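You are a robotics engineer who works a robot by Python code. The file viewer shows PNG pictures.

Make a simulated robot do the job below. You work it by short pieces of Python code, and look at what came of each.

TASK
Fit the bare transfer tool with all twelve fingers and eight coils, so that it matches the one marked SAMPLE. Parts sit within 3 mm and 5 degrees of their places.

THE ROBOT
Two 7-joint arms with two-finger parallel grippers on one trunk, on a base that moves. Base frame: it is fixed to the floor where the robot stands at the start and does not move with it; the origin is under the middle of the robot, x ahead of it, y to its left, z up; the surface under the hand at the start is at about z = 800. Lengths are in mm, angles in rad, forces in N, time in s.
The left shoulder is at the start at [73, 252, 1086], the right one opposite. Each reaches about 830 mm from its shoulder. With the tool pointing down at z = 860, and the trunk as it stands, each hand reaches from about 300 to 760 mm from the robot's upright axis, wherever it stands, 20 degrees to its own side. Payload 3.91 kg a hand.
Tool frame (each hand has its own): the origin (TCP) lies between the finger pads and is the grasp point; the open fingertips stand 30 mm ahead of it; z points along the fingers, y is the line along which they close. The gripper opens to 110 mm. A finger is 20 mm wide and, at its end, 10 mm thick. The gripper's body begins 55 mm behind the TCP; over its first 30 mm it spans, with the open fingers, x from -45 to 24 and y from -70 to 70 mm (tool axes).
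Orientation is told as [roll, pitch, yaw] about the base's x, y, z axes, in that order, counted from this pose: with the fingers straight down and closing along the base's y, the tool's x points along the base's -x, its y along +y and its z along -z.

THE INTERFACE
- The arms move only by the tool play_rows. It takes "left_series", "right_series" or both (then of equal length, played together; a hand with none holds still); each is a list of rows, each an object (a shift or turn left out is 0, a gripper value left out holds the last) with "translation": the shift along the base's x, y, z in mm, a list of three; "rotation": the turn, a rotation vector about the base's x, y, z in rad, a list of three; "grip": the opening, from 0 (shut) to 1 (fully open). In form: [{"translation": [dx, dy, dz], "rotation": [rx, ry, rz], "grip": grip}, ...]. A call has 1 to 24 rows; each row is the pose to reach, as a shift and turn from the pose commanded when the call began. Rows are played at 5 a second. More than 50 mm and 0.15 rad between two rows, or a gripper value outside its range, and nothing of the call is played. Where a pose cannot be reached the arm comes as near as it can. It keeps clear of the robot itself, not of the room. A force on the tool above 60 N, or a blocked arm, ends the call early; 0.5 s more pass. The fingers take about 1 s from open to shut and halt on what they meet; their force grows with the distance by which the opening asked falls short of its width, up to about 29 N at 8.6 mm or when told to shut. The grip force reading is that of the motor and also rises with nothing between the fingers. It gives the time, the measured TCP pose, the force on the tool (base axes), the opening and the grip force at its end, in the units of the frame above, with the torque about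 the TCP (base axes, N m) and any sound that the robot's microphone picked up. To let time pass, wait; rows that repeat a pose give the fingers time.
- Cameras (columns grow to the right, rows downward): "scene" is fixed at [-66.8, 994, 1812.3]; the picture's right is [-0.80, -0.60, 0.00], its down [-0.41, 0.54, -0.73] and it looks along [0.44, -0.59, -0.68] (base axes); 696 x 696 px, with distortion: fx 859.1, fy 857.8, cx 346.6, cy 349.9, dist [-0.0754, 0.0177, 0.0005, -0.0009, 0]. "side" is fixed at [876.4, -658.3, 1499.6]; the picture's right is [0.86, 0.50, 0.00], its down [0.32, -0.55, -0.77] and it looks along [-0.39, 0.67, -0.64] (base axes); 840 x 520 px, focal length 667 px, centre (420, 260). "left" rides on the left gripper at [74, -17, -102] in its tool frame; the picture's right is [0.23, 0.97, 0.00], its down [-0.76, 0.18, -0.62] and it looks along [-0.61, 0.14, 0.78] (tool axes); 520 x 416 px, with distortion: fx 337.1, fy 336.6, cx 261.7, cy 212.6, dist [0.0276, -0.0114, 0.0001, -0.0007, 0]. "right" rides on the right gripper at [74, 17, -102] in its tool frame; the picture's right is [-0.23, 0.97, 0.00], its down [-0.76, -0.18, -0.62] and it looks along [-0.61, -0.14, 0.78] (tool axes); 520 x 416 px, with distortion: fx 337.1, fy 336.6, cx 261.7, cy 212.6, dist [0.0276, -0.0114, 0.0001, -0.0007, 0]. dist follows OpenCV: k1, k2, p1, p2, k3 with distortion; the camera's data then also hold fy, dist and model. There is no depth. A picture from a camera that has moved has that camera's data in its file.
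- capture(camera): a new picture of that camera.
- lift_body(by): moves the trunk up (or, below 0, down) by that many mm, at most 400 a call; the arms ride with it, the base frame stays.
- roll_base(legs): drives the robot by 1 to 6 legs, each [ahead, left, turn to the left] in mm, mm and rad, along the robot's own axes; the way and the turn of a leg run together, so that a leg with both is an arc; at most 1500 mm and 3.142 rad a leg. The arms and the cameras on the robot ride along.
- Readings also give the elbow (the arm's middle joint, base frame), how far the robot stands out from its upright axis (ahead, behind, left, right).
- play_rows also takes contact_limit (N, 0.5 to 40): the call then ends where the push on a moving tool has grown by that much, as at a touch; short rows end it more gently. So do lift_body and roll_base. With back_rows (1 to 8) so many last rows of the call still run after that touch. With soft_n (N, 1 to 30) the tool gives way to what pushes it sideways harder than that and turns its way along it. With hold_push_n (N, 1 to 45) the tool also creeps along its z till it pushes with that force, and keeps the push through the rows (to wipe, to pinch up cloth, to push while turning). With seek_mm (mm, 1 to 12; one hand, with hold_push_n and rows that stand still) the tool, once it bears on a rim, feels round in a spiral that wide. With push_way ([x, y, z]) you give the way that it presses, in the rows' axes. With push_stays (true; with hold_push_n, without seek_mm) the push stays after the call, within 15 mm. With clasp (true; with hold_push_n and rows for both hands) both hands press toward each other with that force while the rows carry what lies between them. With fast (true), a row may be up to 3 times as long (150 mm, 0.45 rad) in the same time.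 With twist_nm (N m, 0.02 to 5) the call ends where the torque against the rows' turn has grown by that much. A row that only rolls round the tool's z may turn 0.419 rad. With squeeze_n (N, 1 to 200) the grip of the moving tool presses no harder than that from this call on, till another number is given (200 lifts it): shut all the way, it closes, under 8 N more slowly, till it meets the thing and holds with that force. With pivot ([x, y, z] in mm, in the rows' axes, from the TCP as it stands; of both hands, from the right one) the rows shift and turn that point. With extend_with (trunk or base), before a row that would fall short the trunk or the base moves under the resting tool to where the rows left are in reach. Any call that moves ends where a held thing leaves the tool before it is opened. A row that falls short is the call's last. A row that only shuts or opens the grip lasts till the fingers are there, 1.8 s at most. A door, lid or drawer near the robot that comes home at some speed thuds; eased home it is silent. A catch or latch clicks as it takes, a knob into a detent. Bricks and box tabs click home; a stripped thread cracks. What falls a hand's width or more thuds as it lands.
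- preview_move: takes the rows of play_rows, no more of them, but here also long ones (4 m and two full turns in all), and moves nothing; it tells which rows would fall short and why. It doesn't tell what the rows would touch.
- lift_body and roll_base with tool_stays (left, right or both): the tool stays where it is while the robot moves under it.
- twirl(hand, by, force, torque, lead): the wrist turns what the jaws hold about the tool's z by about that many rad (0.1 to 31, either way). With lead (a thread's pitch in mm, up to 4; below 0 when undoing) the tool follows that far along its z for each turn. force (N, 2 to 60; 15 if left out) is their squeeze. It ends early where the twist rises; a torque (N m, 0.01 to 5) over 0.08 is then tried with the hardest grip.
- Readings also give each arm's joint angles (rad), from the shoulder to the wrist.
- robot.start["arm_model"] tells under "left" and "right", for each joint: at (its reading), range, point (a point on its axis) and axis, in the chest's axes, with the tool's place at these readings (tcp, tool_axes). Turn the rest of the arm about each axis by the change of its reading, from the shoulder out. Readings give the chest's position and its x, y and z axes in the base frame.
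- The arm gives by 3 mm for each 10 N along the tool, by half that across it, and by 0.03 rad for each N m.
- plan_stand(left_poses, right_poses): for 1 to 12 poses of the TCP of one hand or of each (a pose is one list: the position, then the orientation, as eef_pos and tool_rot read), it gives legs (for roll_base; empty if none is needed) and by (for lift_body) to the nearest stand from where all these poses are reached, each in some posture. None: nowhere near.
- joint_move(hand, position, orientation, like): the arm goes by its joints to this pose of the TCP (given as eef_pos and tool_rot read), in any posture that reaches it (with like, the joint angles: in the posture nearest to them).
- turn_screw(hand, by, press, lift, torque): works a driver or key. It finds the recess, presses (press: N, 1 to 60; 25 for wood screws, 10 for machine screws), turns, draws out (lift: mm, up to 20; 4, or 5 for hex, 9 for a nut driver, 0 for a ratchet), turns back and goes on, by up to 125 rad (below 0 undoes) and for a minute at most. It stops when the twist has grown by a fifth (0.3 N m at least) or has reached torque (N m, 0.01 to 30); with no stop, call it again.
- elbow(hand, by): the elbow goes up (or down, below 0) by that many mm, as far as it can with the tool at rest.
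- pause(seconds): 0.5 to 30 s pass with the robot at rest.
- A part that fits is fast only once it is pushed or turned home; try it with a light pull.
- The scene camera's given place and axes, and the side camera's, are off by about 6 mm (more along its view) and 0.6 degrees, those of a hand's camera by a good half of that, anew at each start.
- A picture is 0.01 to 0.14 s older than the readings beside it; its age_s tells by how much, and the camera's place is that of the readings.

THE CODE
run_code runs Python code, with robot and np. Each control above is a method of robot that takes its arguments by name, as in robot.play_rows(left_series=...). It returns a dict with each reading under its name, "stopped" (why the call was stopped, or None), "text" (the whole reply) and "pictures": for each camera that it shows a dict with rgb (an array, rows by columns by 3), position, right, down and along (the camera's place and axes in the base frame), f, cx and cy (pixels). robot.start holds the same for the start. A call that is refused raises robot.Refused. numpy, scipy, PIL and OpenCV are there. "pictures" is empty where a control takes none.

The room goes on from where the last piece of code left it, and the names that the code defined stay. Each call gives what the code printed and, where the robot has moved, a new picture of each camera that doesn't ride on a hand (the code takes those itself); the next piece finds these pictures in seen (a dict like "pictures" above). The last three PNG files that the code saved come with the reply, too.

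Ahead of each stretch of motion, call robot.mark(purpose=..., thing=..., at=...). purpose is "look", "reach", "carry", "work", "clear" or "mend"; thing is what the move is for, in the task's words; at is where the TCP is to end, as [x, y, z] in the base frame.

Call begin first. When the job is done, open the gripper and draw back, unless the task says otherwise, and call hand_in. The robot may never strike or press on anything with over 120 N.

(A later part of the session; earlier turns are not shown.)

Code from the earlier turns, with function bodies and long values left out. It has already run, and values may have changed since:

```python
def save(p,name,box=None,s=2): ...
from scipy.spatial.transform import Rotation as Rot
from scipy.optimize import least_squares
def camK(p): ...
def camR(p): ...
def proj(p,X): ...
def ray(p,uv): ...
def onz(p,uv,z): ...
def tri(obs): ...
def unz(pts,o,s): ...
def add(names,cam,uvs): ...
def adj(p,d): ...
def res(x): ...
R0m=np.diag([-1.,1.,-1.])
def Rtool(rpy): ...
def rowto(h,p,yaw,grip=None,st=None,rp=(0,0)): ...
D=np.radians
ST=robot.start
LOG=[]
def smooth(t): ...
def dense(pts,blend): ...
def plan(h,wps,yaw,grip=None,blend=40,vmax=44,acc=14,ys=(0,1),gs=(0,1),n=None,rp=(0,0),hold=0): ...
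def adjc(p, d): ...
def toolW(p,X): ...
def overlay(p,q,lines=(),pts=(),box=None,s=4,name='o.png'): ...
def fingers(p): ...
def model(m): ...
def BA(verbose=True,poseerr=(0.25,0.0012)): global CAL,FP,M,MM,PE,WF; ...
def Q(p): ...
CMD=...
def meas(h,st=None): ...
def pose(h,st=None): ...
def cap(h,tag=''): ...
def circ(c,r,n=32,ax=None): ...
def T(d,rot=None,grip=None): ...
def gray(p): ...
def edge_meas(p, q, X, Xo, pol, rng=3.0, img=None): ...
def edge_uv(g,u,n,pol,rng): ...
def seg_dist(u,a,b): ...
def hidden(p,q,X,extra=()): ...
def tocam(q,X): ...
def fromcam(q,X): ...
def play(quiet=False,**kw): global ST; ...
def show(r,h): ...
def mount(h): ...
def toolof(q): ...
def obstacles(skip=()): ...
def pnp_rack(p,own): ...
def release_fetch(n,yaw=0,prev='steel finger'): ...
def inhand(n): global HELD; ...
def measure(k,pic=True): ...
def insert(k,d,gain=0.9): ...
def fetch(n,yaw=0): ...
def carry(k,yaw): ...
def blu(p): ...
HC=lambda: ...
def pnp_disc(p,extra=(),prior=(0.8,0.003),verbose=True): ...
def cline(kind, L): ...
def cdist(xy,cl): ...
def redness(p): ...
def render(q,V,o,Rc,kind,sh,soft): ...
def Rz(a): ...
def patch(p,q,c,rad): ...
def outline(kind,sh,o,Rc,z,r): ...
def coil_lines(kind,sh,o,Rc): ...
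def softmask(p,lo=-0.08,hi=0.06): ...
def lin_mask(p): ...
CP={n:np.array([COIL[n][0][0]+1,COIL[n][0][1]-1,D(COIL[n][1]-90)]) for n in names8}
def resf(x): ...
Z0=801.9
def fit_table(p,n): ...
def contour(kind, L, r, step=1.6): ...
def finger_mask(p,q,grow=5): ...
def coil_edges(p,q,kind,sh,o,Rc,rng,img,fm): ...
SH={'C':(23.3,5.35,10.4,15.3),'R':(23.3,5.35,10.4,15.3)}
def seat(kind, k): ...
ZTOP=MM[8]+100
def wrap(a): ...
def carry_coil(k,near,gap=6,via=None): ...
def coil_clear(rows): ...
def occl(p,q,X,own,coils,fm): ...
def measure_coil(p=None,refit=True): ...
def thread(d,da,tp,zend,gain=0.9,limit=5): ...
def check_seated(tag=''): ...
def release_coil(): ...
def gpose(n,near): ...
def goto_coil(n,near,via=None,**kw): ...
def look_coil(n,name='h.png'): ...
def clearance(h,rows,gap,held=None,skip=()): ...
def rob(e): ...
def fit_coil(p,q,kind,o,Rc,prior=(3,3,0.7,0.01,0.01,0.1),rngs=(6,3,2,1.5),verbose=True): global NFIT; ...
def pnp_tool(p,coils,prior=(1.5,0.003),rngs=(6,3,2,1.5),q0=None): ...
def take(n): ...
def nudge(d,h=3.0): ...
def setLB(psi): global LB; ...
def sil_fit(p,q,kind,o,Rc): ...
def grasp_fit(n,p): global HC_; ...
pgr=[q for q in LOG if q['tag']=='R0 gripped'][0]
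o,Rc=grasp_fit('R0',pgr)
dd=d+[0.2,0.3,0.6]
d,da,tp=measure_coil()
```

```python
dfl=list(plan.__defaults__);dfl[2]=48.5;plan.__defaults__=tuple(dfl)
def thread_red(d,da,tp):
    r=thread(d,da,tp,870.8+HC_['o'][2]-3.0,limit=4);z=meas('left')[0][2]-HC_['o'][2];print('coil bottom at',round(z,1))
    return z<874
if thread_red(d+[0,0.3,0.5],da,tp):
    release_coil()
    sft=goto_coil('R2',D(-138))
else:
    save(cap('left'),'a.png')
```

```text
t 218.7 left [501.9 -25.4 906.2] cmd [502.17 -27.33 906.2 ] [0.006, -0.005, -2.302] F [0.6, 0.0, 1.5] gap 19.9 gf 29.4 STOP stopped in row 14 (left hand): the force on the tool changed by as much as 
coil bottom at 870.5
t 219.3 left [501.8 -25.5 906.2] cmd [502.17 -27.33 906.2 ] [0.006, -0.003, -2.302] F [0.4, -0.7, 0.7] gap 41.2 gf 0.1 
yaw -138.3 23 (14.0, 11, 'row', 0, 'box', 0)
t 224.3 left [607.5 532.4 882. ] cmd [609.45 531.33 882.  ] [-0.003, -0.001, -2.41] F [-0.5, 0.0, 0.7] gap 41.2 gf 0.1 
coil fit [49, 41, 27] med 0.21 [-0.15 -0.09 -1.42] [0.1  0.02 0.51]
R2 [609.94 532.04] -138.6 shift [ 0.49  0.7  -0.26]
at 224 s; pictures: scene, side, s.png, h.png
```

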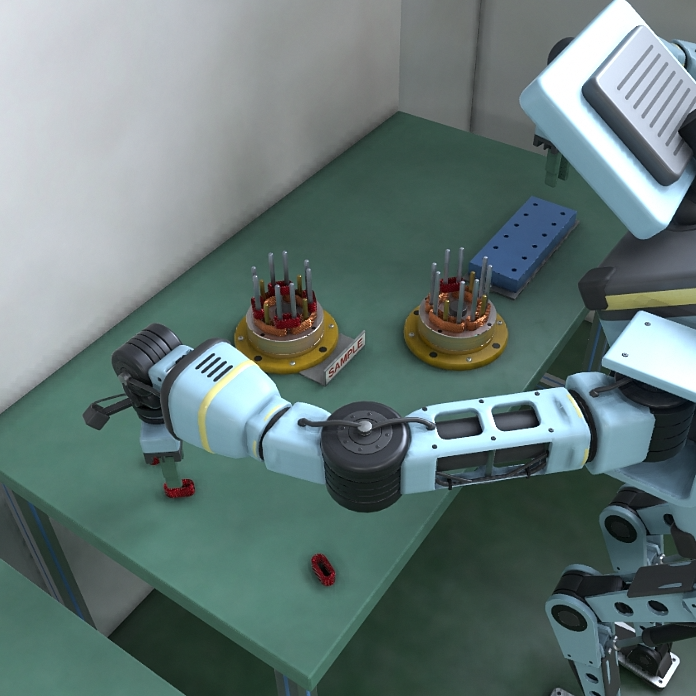

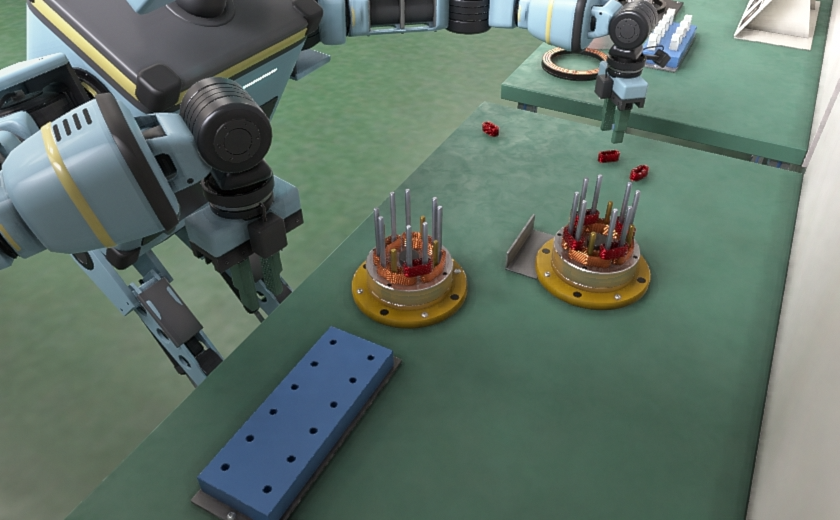

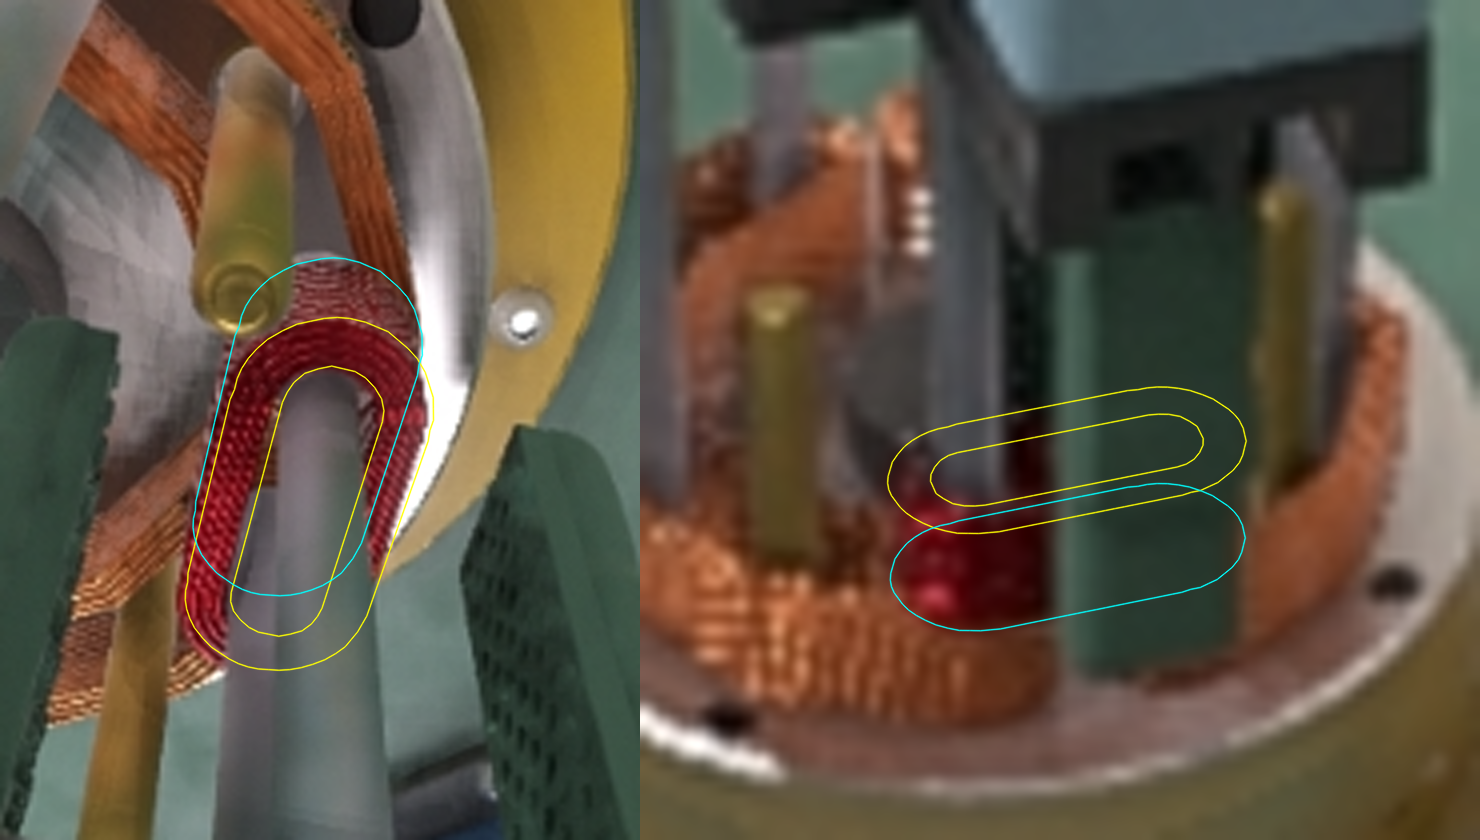

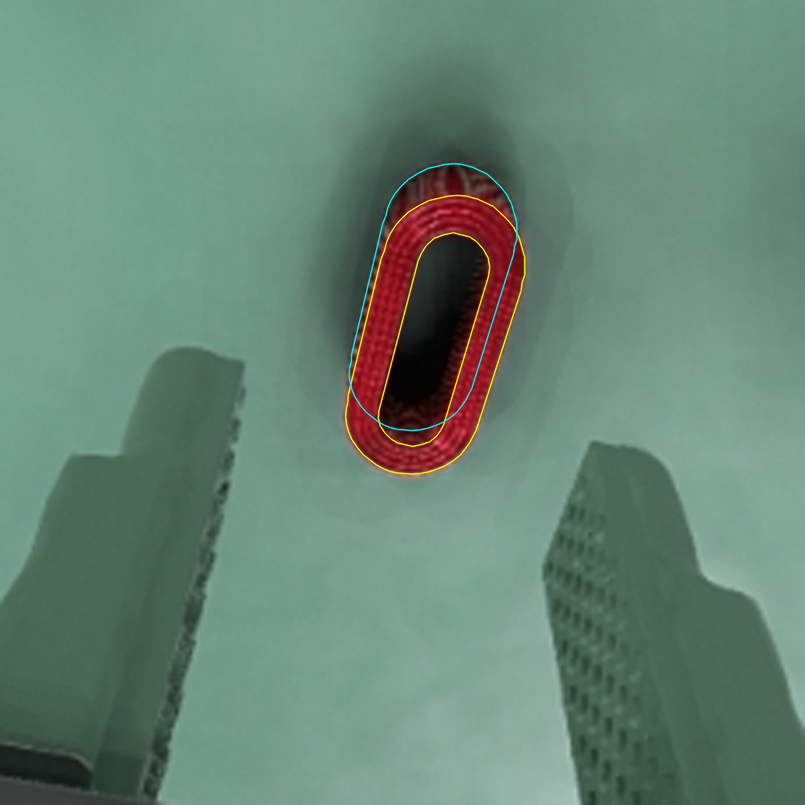

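```python
LB=np.array([2.2,0.6,0.0])
if take('R2'):
    carry_coil(4,D(-132),gap=6)
    d,da,tp=measure_coil()
```

```text
t 225.8 left [609.6 534.  836.8] cmd [609.94 532.04 837.  ] [-0.003, 0.0, -2.418] F [0.0, 0.0, -0.3] gap 41.2 gf 0.1 
coil seen where expected: 1.0
t 226.5 left [609.4 533.8 836.8] cmd [609.94 532.04 837.  ] [-0.003, 0.0, -2.418] F [0.5, -0.4, 0.3] gap 19.6 gf 29.0 
silhouette [ 1.64 -0.82 34.73] -0.6
coil fit [18, 22, 24] med 0.18 [ 0.06 -0.18 -0.91] [-0.01  0.05  0.06]
in hand [ 1.57 -1.   35.64] [-0.13  0.09  0.5 ]
yaw -131.9 rows 22 (6.0, 21)
t 231.4 left [436.1  30.9 996.4] cmd [435.96  29.54 997.09] [-0.003, -0.007, -2.304] F [0.8, -0.3, -0.5] gap 19.6 gf 29.1 
coil fit [16, 27, 24] med 0.29 [ 0.03 -0.02 -0.22] [ 0.47 -0.21  0.1 ]
pnp [147  23  25] [-1, 0, 1, 2, 3, 5, 6, 9, 10, 11] med 0.5 d [ 1.12 -0.26  1.42] [ 0.24 -0.01 -0.03] [ 2.62  3.58 65.8 ]
coil-tops [ 0.6  -0.26  4.37] turn 0.05 tilt [0.02 0.92] tcp-cmd [-1.33 -0.58 -1.4 ]
at 231 s; pictures: scene, side, g.png, m.png
```

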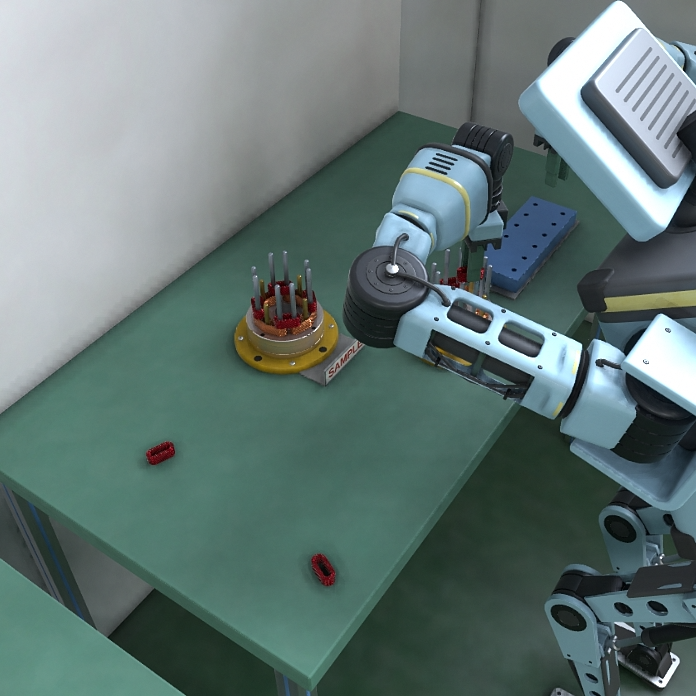

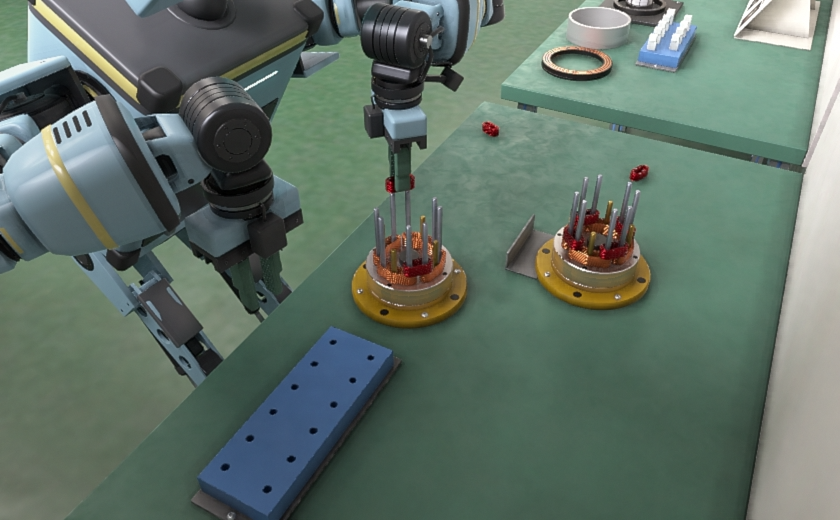

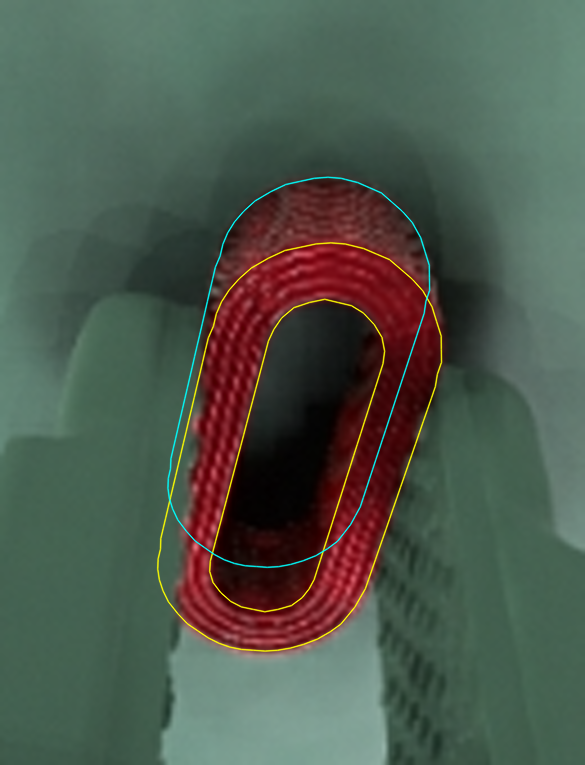

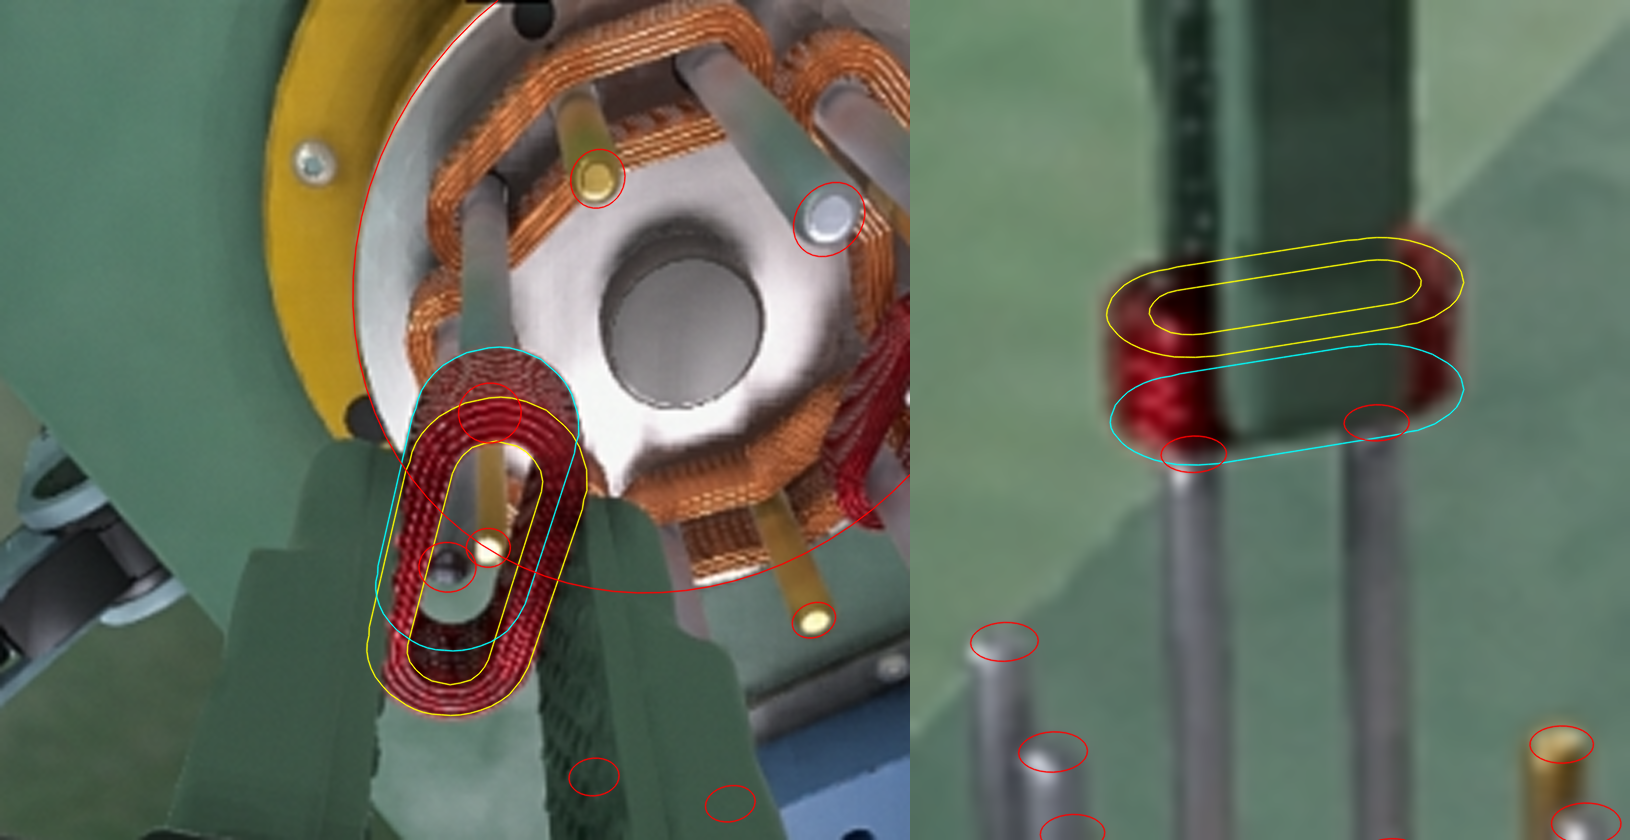

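```python
if thread_red(d+[0.1,0.2,0.5],da,tp):
    release_coil()
    g,yaw=gpose('R1',D(-110));print(g,np.degrees(yaw))
    up=rowto('left',CMD['left'][0]+[0,0,100],D(-132))
    for z in (837,860,885,920,960):
        r=robot.preview_move(left_series=[up,rowto('left',(600,350,990),yaw),rowto('left',(g[0],g[1],z),yaw)]);print(z,r['text'])
    ps_=robot.plan_stand(left_poses=[[g[0],g[1],837,0,0,yaw],[g[0],g[1],885,0,0,yaw],[495,35,1025,0,0,D(-42)],[495,35,905,0,0,D(-42)]]);print(ps_['text'])
    print(ST['text'])
```

```text
t 236.2 left [435.1  31.  906. ] cmd [435.33  29.6  904.84] [-0.001, -0.004, -2.304] F [-0.1, -0.1, 2.2] gap 19.6 gf 29.0 
coil bottom at 870.4
t 236.7 left [433.1  30.9 905.8] cmd [435.33  29.6  904.84] [-0.002, -0.004, -2.304] F [0.0, 0.2, 0.7] gap 40.7 gf 0.0 
[680.39 500.57 837.  ] -110.00565605456742
837 left hand would fall short: row 3 (row 3: the arm is stretched; short by 23.0 mm and 0.0 rad; the last pose is in reach with the trunk moved by -100.0 mm; with extend_with the robot looks for a place from which the rows are in reach)
860 left hand would fall short: row 3 (row 3: the arm is stretched; short by 21.0 mm and 0.0 rad; the last pose is in reach with the trunk moved by -100.0 mm; with extend_with the robot looks for a place from which the rows are in reach)
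885 left hand would fall short: row 3 (row 3: the arm is stretched; short by 20.0 mm and 0.0 rad; the last pose is in reach with the trunk moved by -150.0 mm; with extend_with the robot looks for a place from which the rows are in reach)
920 left hand would fall short: row 3 (row 3: the arm is stretched; short by 18.0 mm and 0.0 rad; no clear posture reaches the last pose from here; it does with the base 100.0 mm ahead and 0.0 to the left; it does with the tool turned by [0.489, -0.175, 0.0] rad about the base axes; with extend_with the robot looks for a place from which the rows are in reach)
960 left hand would fall short: row 3 (row 3: the arm is stretched; short by 21.0 mm and 0.0 rad; no clear posture reaches the last pose from here; it does with the base 100.0 mm ahead and 0.0 to the left; it does with the tool turned by [0.489, -0.175, 0.0] rad about the base axes; with extend_with the robot looks for a place from which the rows are in reach)
legs: [[150.0, 75.0, 0.0]]
by: 0.0
time_s: 236.7
left_eef_pos: [433.1, 30.9, 905.8]
left_tool_rot: [-0.002, -0.004, -2.304]
left_ft_force: [0.0, 0.2, 0.7]
left_mean force: [-0.3, -0.1, 1.08]
left_wrist_torque: [-0.01, 0.01, 0.01]
left_finger_gap: 40.7
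left_gripper_force: 0.0
left_joint angles: [2.185, 0.349, -1.576, 1.897, 1.637, -1.566, -0.757]
left_elbow: [398.0, 337.1, 1093.4]
right_eef_pos: [439.8, -270.5, 1014.5]
right_tool_rot: [0.003, 0.002, -0.176]
right_ft_force: [-0.1, -0.7, 0.3]
right_mean force: [0.19, -0.07, 0.14]
right_wrist_torque: [-0.01, 0.02, 0.01]
right_finger_gap: 23.0
right_gripper_force: 0.2
right_joint angles: [2.435, 1.011, -1.536, 2.035, -1.281, 1.759, -1.911]
right_elbow: [267.5, -521.9, 1135.8]
left joints allow a turn about the tool's z of: [2.094, -4.189]
trunk travel left (down, up): [-339.0, 175.0]
robot x, y, heading: [0.1, -0.9, -0.002]
stands out: [492.0, 309.0, 392.0, 585.0]
chest position: [57.9, -0.6, 1084.6]
chest axes: [[0.8525, 0.0, -0.5228], [0.0, 1.0, 0.0], [0.5228, 0.0, 0.8525]]
at 237 s; pictures: scene, side, s.png
```

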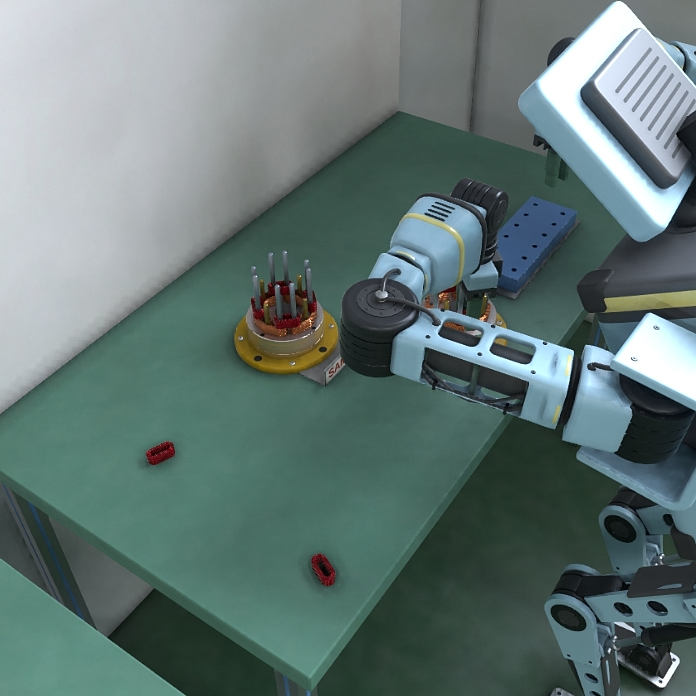

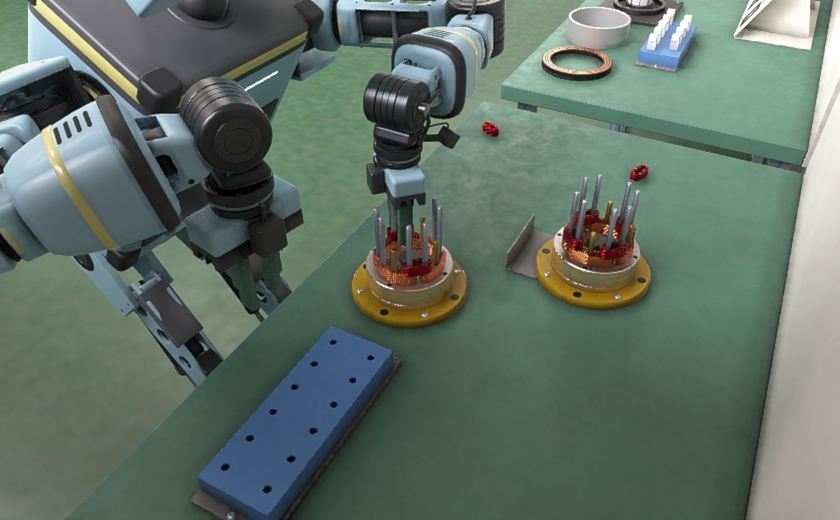

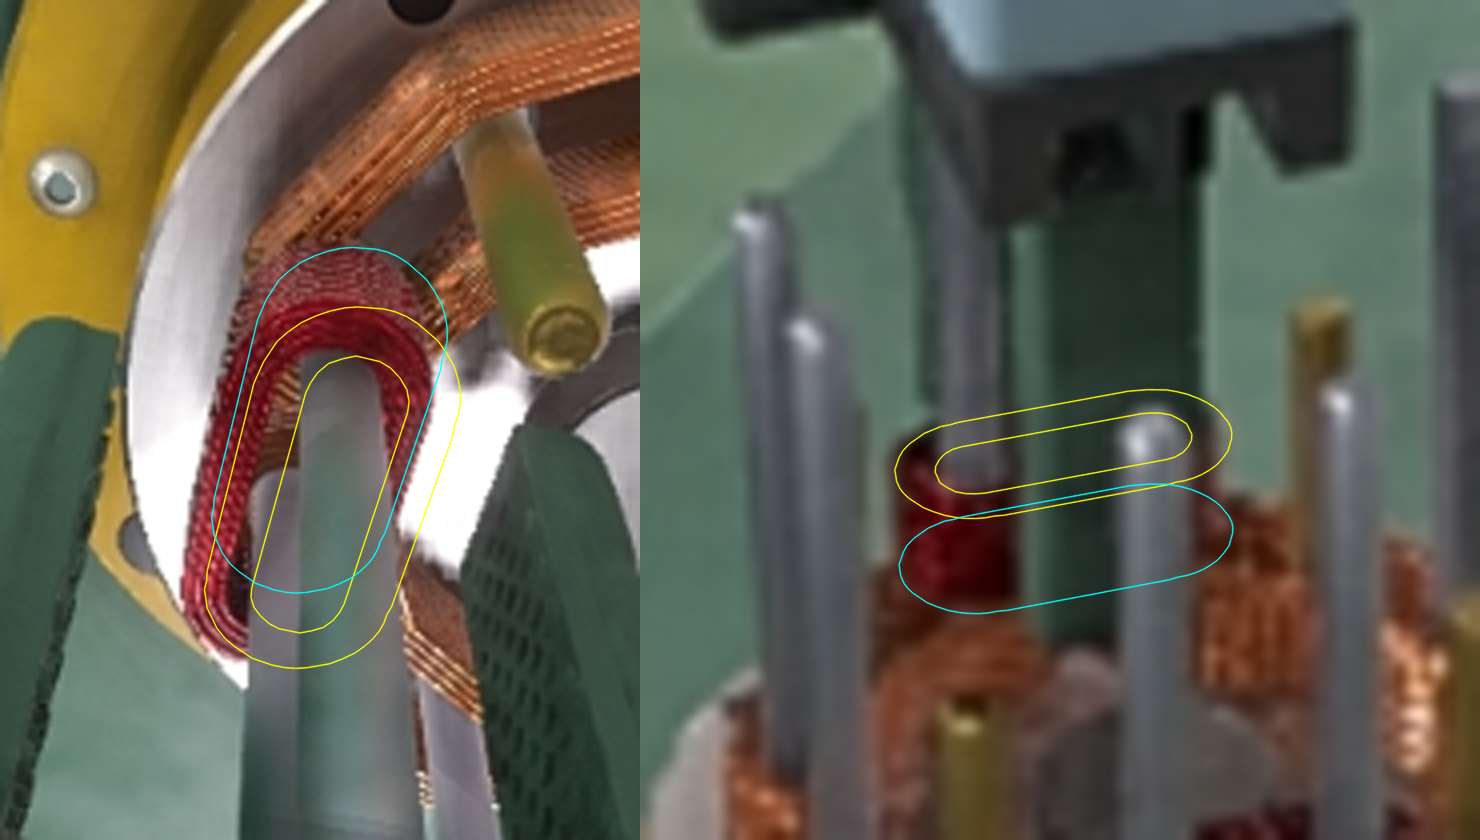

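```python
g,yaw=gpose('R1',D(-110));c=CMD['left'][0]
u=g[:2]-np.array([73,252]);u/=np.linalg.norm(u);e=np.r_[g[:2]-u*42,1005]
rows=plan('left',[(c[0],c[1],1012),e],yaw,blend=[(22,50)],acc=13,ys=(0.22,0.97))
print(e,len(rows),clearance('left',rows,41));pv=robot.preview_move(left_series=rows)['text'];print(pv)
if pv.startswith('every'):
    robot.mark(purpose='reach',thing='red coil',at=[float(v) for v in g])
    play(left_series=rows)
    r=robot.lift_body(by=-120);ST=r;print(r['text'])
```

```text
[ 641.52  484.66 1005.  ] 18 (14.7, 5, 'row', 2, 'box', 0)
every row is in reach
t 240.7 left [ 640.9  485.4 1004.1] cmd [ 641.52  484.66 1005.  ] [0.002, -0.009, -1.921] F [1.2, -0.3, -1.1] gap 40.7 gf 0.1 
time_s: 242.7
left_eef_pos: [640.3, 486.9, 887.0]
left_tool_rot: [0.002, -0.007, -1.921]
left_ft_force: [0.1, 0.4, -0.5]
left_wrist_torque: [0.01, -0.01, 0.01]
left_finger_gap: 40.7
left_gripper_force: 0.0
left_joint angles: [2.149, 0.747, -0.864, 0.883, 1.082, -2.012, -1.918]
left_elbow: [355.5, 460.8, 958.5]
right_eef_pos: [439.6, -270.5, 895.5]
right_tool_rot: [0.004, 0.002, -0.176]
right_ft_force: [0.3, 0.0, -0.2]
right_wrist_torque: [-0.01, -0.01, 0.0]
right_finger_gap: 23.0
right_gripper_force: 0.0
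right_joint angles: [2.094, 0.972, -0.981, 2.119, -1.377, 2.011, -1.798]
right_elbow: [306.1, -512.0, 950.1]
trunk travel left (down, up): [-219.0, 295.0]
robot x, y, heading: [0.0, -0.9, -0.002]
stands out: [701.0, 323.0, 586.0, 589.0]
chest position: [80.6, 0.4, 972.6]
chest axes: [[0.7892, 0.0, -0.6141], [0.0, 1.0, 0.0], [0.6141, 0.0, 0.7892]]
at 243 s; pictures: scene, side
```

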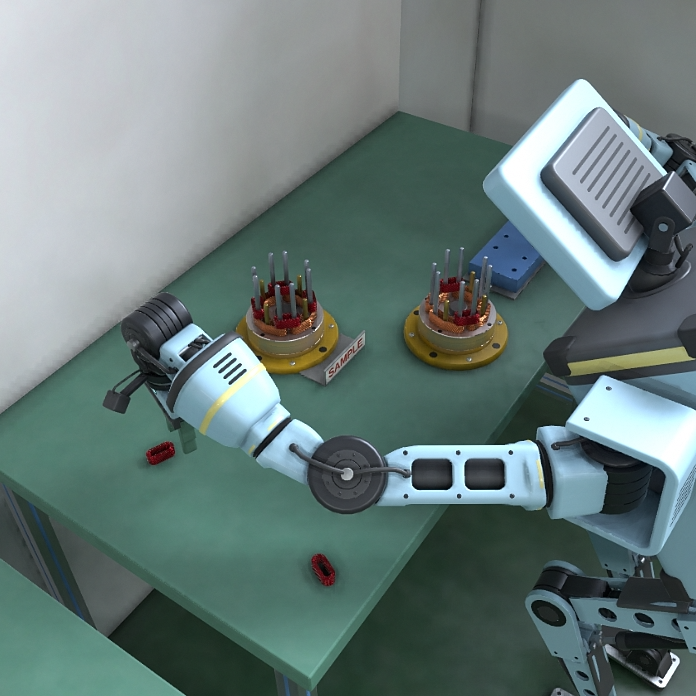

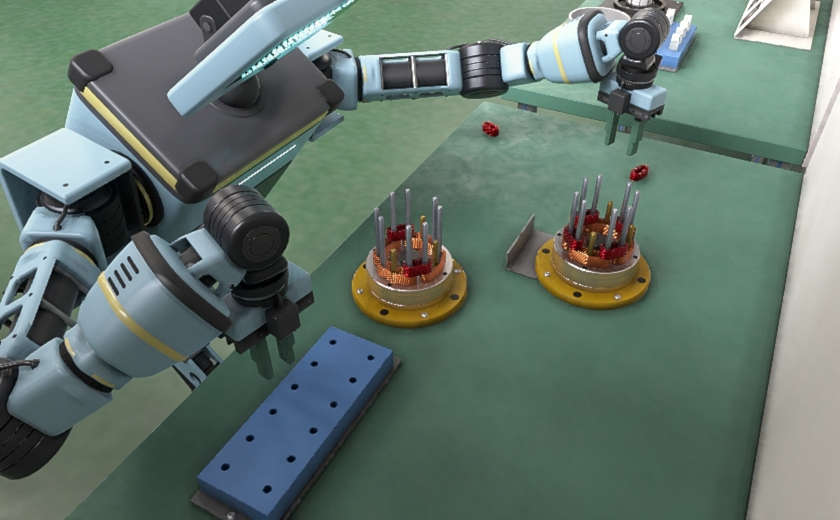

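```python
CMD['left']=(np.array([641.0,485.7,887.2]),CMD['left'][1]);CMD['right']=(np.array([440,-270,896.]),CMD['right'][1])
sft=look_coil('R1');save(LOG[-1],'h.png')
g,yaw=gpose('R1',D(-110))
rows=plan('left',[(g[0],g[1],866),g],yaw,blend=[(30,12)],acc=9)
print(np.array([r['translation'] for r in rows])+CMD['left'][0]);print(robot.preview_move(left_series=rows)['text'])
for z in (960,1000,1025):
    print(z,robot.preview_move(left_series=[rowto('left',g,yaw),rowto('left',(640,480,880),yaw),rowto('left',(560,250,z),D(-80)),rowto('left',(495,35,z),D(-42))])['text'])
```

```text
coil fit [49, 38, 27] med 0.13 [-0.04 -0.27 -0.69] [0.   0.   0.33]
R1 [681.49 502.18] -108.8 shift [1.1  1.62 1.25]
[[645.66 487.6  884.76]
 [657.2  492.29 878.71]
 [673.52 498.94 867.89]
 [681.39 502.14 855.44]
 [681.49 502.18 842.59]
 [681.49 502.18 837.  ]]
every row is in reach
960 every row is in reach
1000 every row is in reach
1025 every row is in reach
at 243 s; pictures: scene, side, h.png
```

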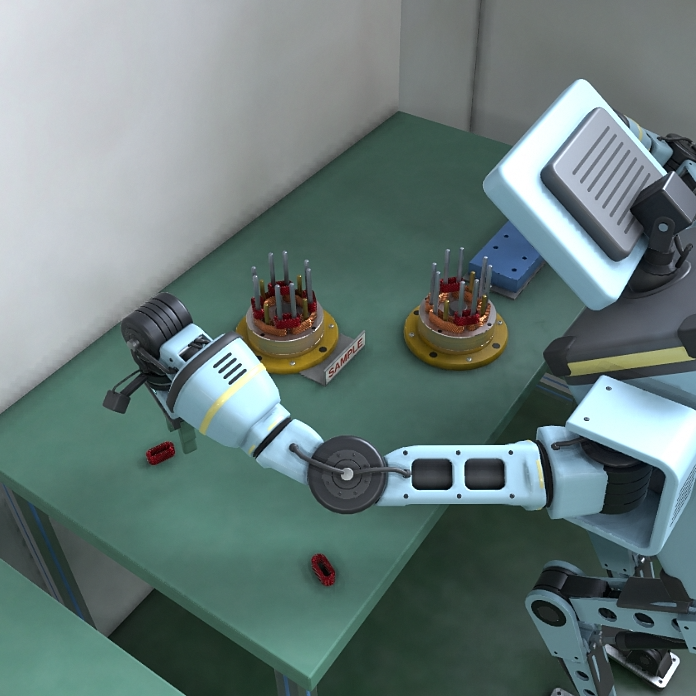

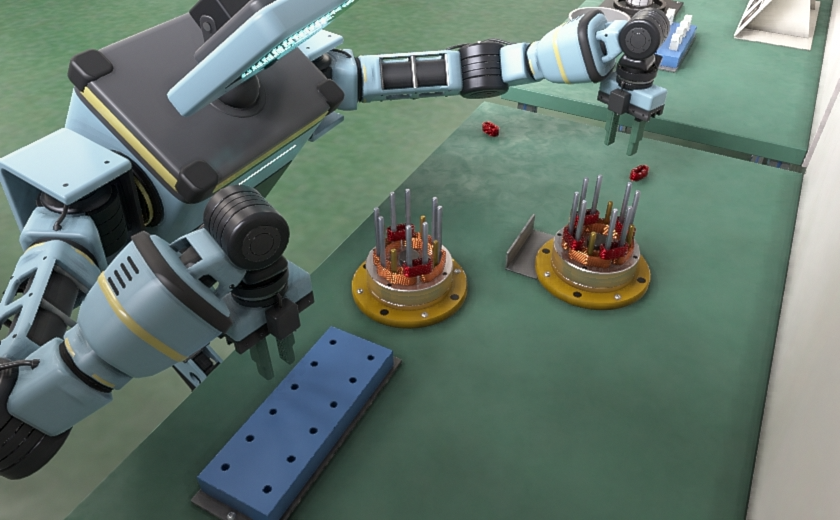

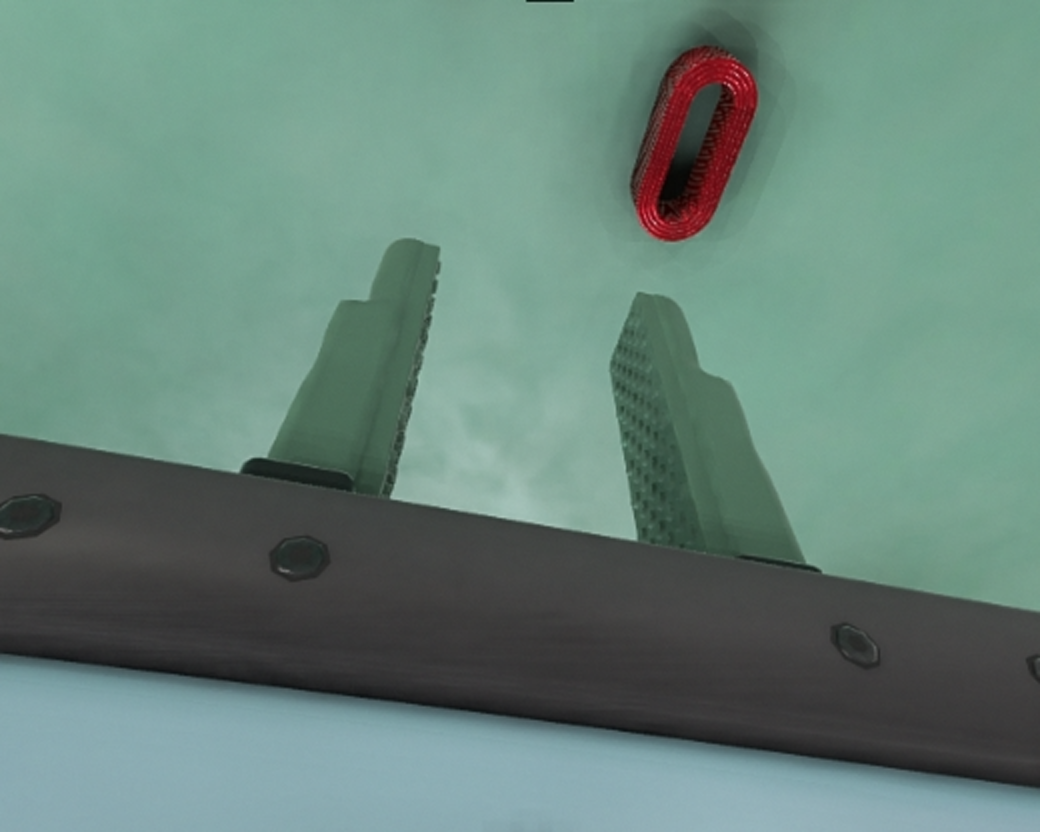

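```python
def close_on(n):
    p=cap('left',n+' around');q=Q(p);u=proj(q,outline(n[0],SH[n[0]],np.r_[CP[n][:2],Z0],Rz(CP[n][2]),15.3,7.9)).round().astype(int)
    fr=(lin_mask(p)[u[:,1],u[:,0]]>15).mean();print('coil seen where expected:',round(fr,2))
    if fr<0.6: save(p,'h.png');return False
    play(left_series=[T((0,0,0),grip=0)]);p=cap('left',n+' gripped');o,Rc=grasp_fit(n,p)
    overlay(p,Q(p),coil_lines(n[0],SH[n[0]],o,Rc),box=(200,60,330,230),s=4.5,name='g.png')
    return 18<ST['left_finger_gap']<25
robot.mark(purpose='reach',thing='red coil',at=[float(v) for v in g])
play(left_series=rows)
if close_on('R1'):
    c=CMD['left'][0];e=np.array([610,420,890.])
    rows=plan('left',[(c[0],c[1],865),e],D(-98),blend=[(18,40)],acc=11,ys=(0.15,1))
    pv=robot.preview_move(left_series=rows)['text'];print(pv)
    if pv.startswith('every'):
        robot.mark(purpose='carry',thing='red coil',at=[495.,35.,906.])
        play(left_series=rows);m0_=meas('left')[0];mr=meas('right')[0]
        r=robot.lift_body(by=120);ST=r;print(r['text'])
        CMD['left']=(CMD['left'][0]+[0,0,meas('left')[0][2]-m0_[2]],CMD['left'][1]);CMD['right']=(CMD['right'][0]+[0,0,meas('right')[0][2]-mr[2]],CMD['right'][1])
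```

```text
t 244.3 left [681.2 503.1 833.6] cmd [681.49 502.18 837.  ] [0.003, -0.003, -1.904] F [-0.1, -0.4, -0.7] gap 40.7 gf 0.1 
coil seen where expected: 1.0
t 245.1 left [681.2 503.3 833.8] cmd [681.49 502.18 837.  ] [0.004, -0.004, -1.893] F [0.0, -0.4, -0.2] gap 19.7 gf 28.9 
silhouette [-0.68 -0.68 33.28] 0.0
coil fit [18, 22, 26] med 0.18 [-0.46 -0.35  0.15] [ 0.08 -0.21 -0.01]
in hand [-0.22 -1.04 33.13] [ 0.21 -0.   -0.03]
every row is in reach
t 247.0 left [609.6 420.4 887.6] cmd [610. 420. 890.] [0.002, -0.007, -1.71] F [0.2, 1.1, -0.3] gap 19.7 gf 28.8 
time_s: 249.1
left_eef_pos: [610.8, 419.7, 1007.3]
left_tool_rot: [0.007, 0.0, -1.709]
left_ft_force: [0.0, 0.2, -0.8]
left_wrist_torque: [-0.01, 0.01, -0.03]
left_finger_gap: 19.7
left_gripper_force: 29.2
left_joint angles: [2.04, 0.778, -0.99, 1.134, 1.276, -2.009, -1.44]
left_elbow: [329.7, 467.3, 1076.6]
right_eef_pos: [439.8, -269.6, 1013.7]
right_tool_rot: [-0.003, -0.002, -0.175]
right_ft_force: [-0.3, 0.4, 1.2]
right_wrist_torque: [0.0, 0.04, -0.03]
right_finger_gap: 23.0
right_gripper_force: 0.1
right_joint angles: [2.005, 0.937, -1.018, 2.04, -1.415, 2.014, -1.847]
right_elbow: [292.4, -506.1, 1065.5]
trunk travel left (down, up): [-339.0, 175.0]
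robot x, y, heading: [0.1, -0.9, -0.002]
stands out: [668.0, 308.0, 544.0, 582.0]
chest position: [57.2, -0.2, 1087.5]
chest axes: [[0.8539, 0.0, -0.5205], [0.0, 1.0, -0.0001], [0.5205, 0.0001, 0.8539]]
at 249 s; pictures: scene, side, g.png
```

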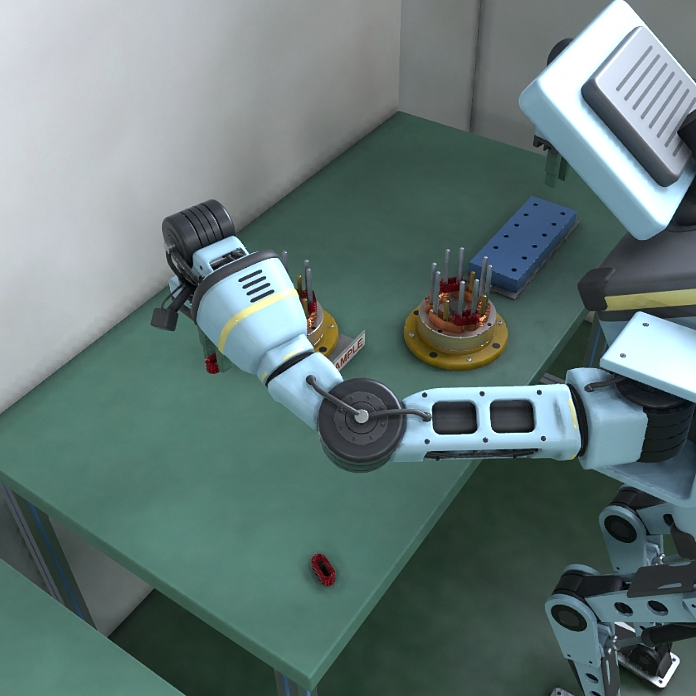

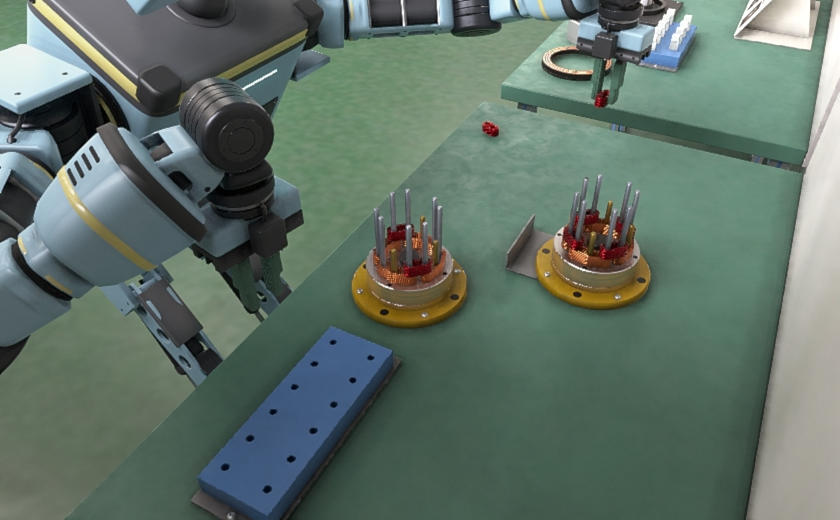

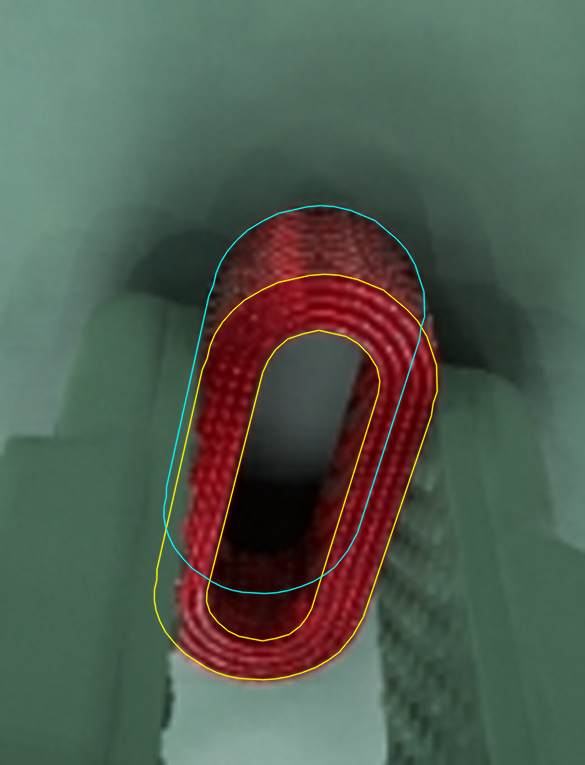

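```python
CMD['left']=(np.r_[CMD['left'][0][:2],1007.4],CMD['left'][1])
k=1;o,phi=seat('R',k);R1=Rtool([0,0,0])@HC_['R'];yaw=phi-np.arctan2(R1[1,0],R1[0,0]);yaw=D(-42)+((yaw-D(-42)+np.pi/2)%np.pi-np.pi/2)
LB=np.array([0.4,0.0,0.5]);e=np.r_[o[:2],ZTOP+6.5]-Rtool([0,0,yaw])@HC_['o']+LB
rows=plan('left',[(e[0],e[1],e[2]+26),e],yaw,blend=[(40,14)],acc=12,ys=(0,0.88))
cl=coil_clear(rows);pv=robot.preview_move(left_series=rows)['text'];print(np.degrees(yaw),len(rows),cl,pv)
if pv.startswith('every') and cl[0]>4:
    robot.mark(purpose='carry',thing='red coil',at=[float(e[0]),float(e[1]),904.])
    play(left_series=rows);HC_['k']=k
    d,da,tp=measure_coil()
```

```text
-42.44868272060552 14 (7.0, 13) every row is in reach
t 252.3 left [495.3  34.2 995.8] cmd [496.42  34.47 995.57] [0.006, 0.001, -0.742] F [-0.8, -0.5, -0.3] gap 19.7 gf 28.8 
coil fit [18, 23, 23] med 0.19 [ 0.17 -0.06  0.07] [-0.13 -0.12  0.21]
pnp [156  14  19] [-1, 1, 3, 4, 5, 6, 7, 8, 9, 10] med 0.47 d [ 0.75 -0.67  1.53] [0.04 0.11 0.11] [ 2.61  3.59 65.82]
coil-tops [ 0.21 -1.04  5.43] turn 0.14 tilt [0.12 0.35] tcp-cmd [-0.29 -0.87 -1.64]
at 252 s; pictures: scene, side, m.png
```

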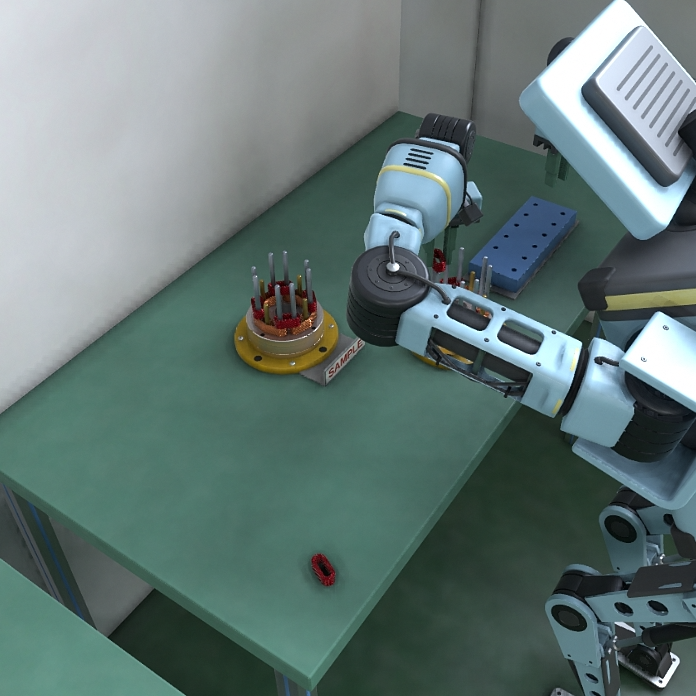

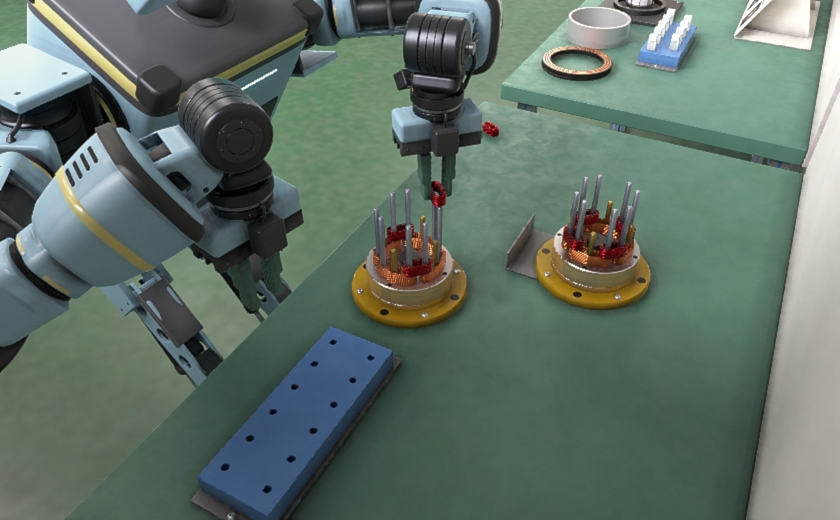

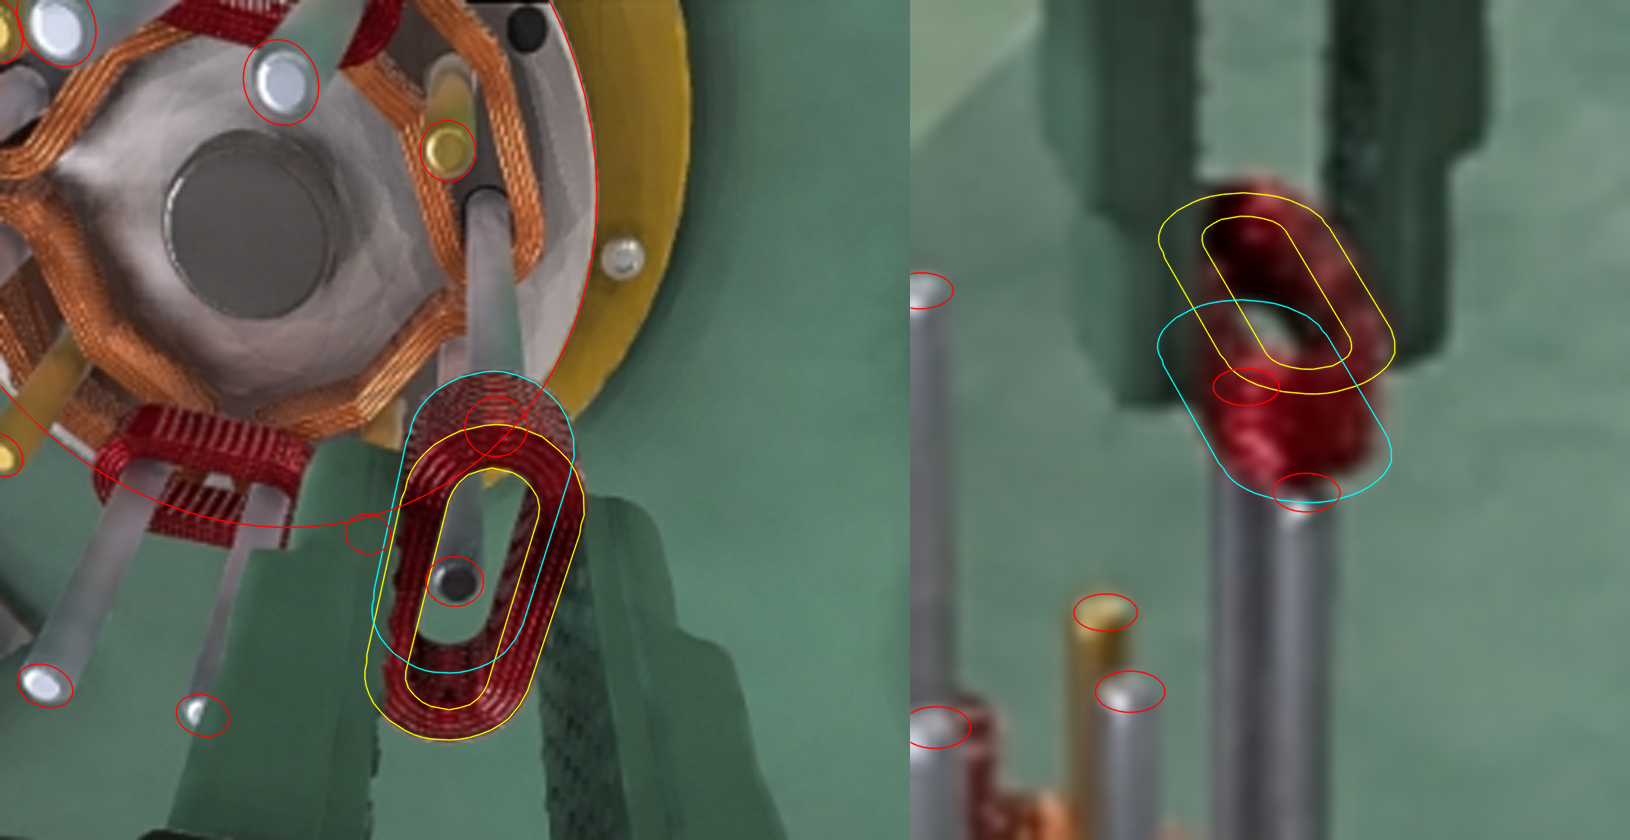

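```python
if thread_red(d+[-0.35,0.35,0.9],da,tp+[0,0,0.9]):
    release_coil()
    sft=goto_coil('R3',D(-22))
else:
    save(cap('left'),'a.png')
```

```text
t 257.5 left [496.5  35.8 904.4] cmd [496.55  35.09 904.4 ] [0.006, 0.001, -0.742] F [0.8, 0.2, -0.6] gap 19.7 gf 28.3 STOP stopped in row 14 (left hand): the force on the tool changed by as much as 
coil bottom at 871.3
t 258.0 left [496.4  35.8 904.3] cmd [496.55  35.09 904.4 ] [0.006, 0.001, -0.742] F [-0.5, -0.2, 0.3] gap 40.4 gf 0.0 
yaw -21.9 22 (14.4, 1, 'row', 0, 'box', 4)
t 262.8 left [356.6 513.2 882.8] cmd [355.73 513.81 882.  ] [0.005, -0.004, -0.384] F [0.5, 0.3, -0.2] gap 40.4 gf 0.1 
coil fit [48, 40, 27] med 0.21 [ 0.32  0.23 -0.64] [-0.08 -0.04  1.07]
R3 [357.16 514.12] 156.8 shift [ 1.43  0.31 -1.37]
at 263 s; pictures: scene, side, s.png, h.png
```

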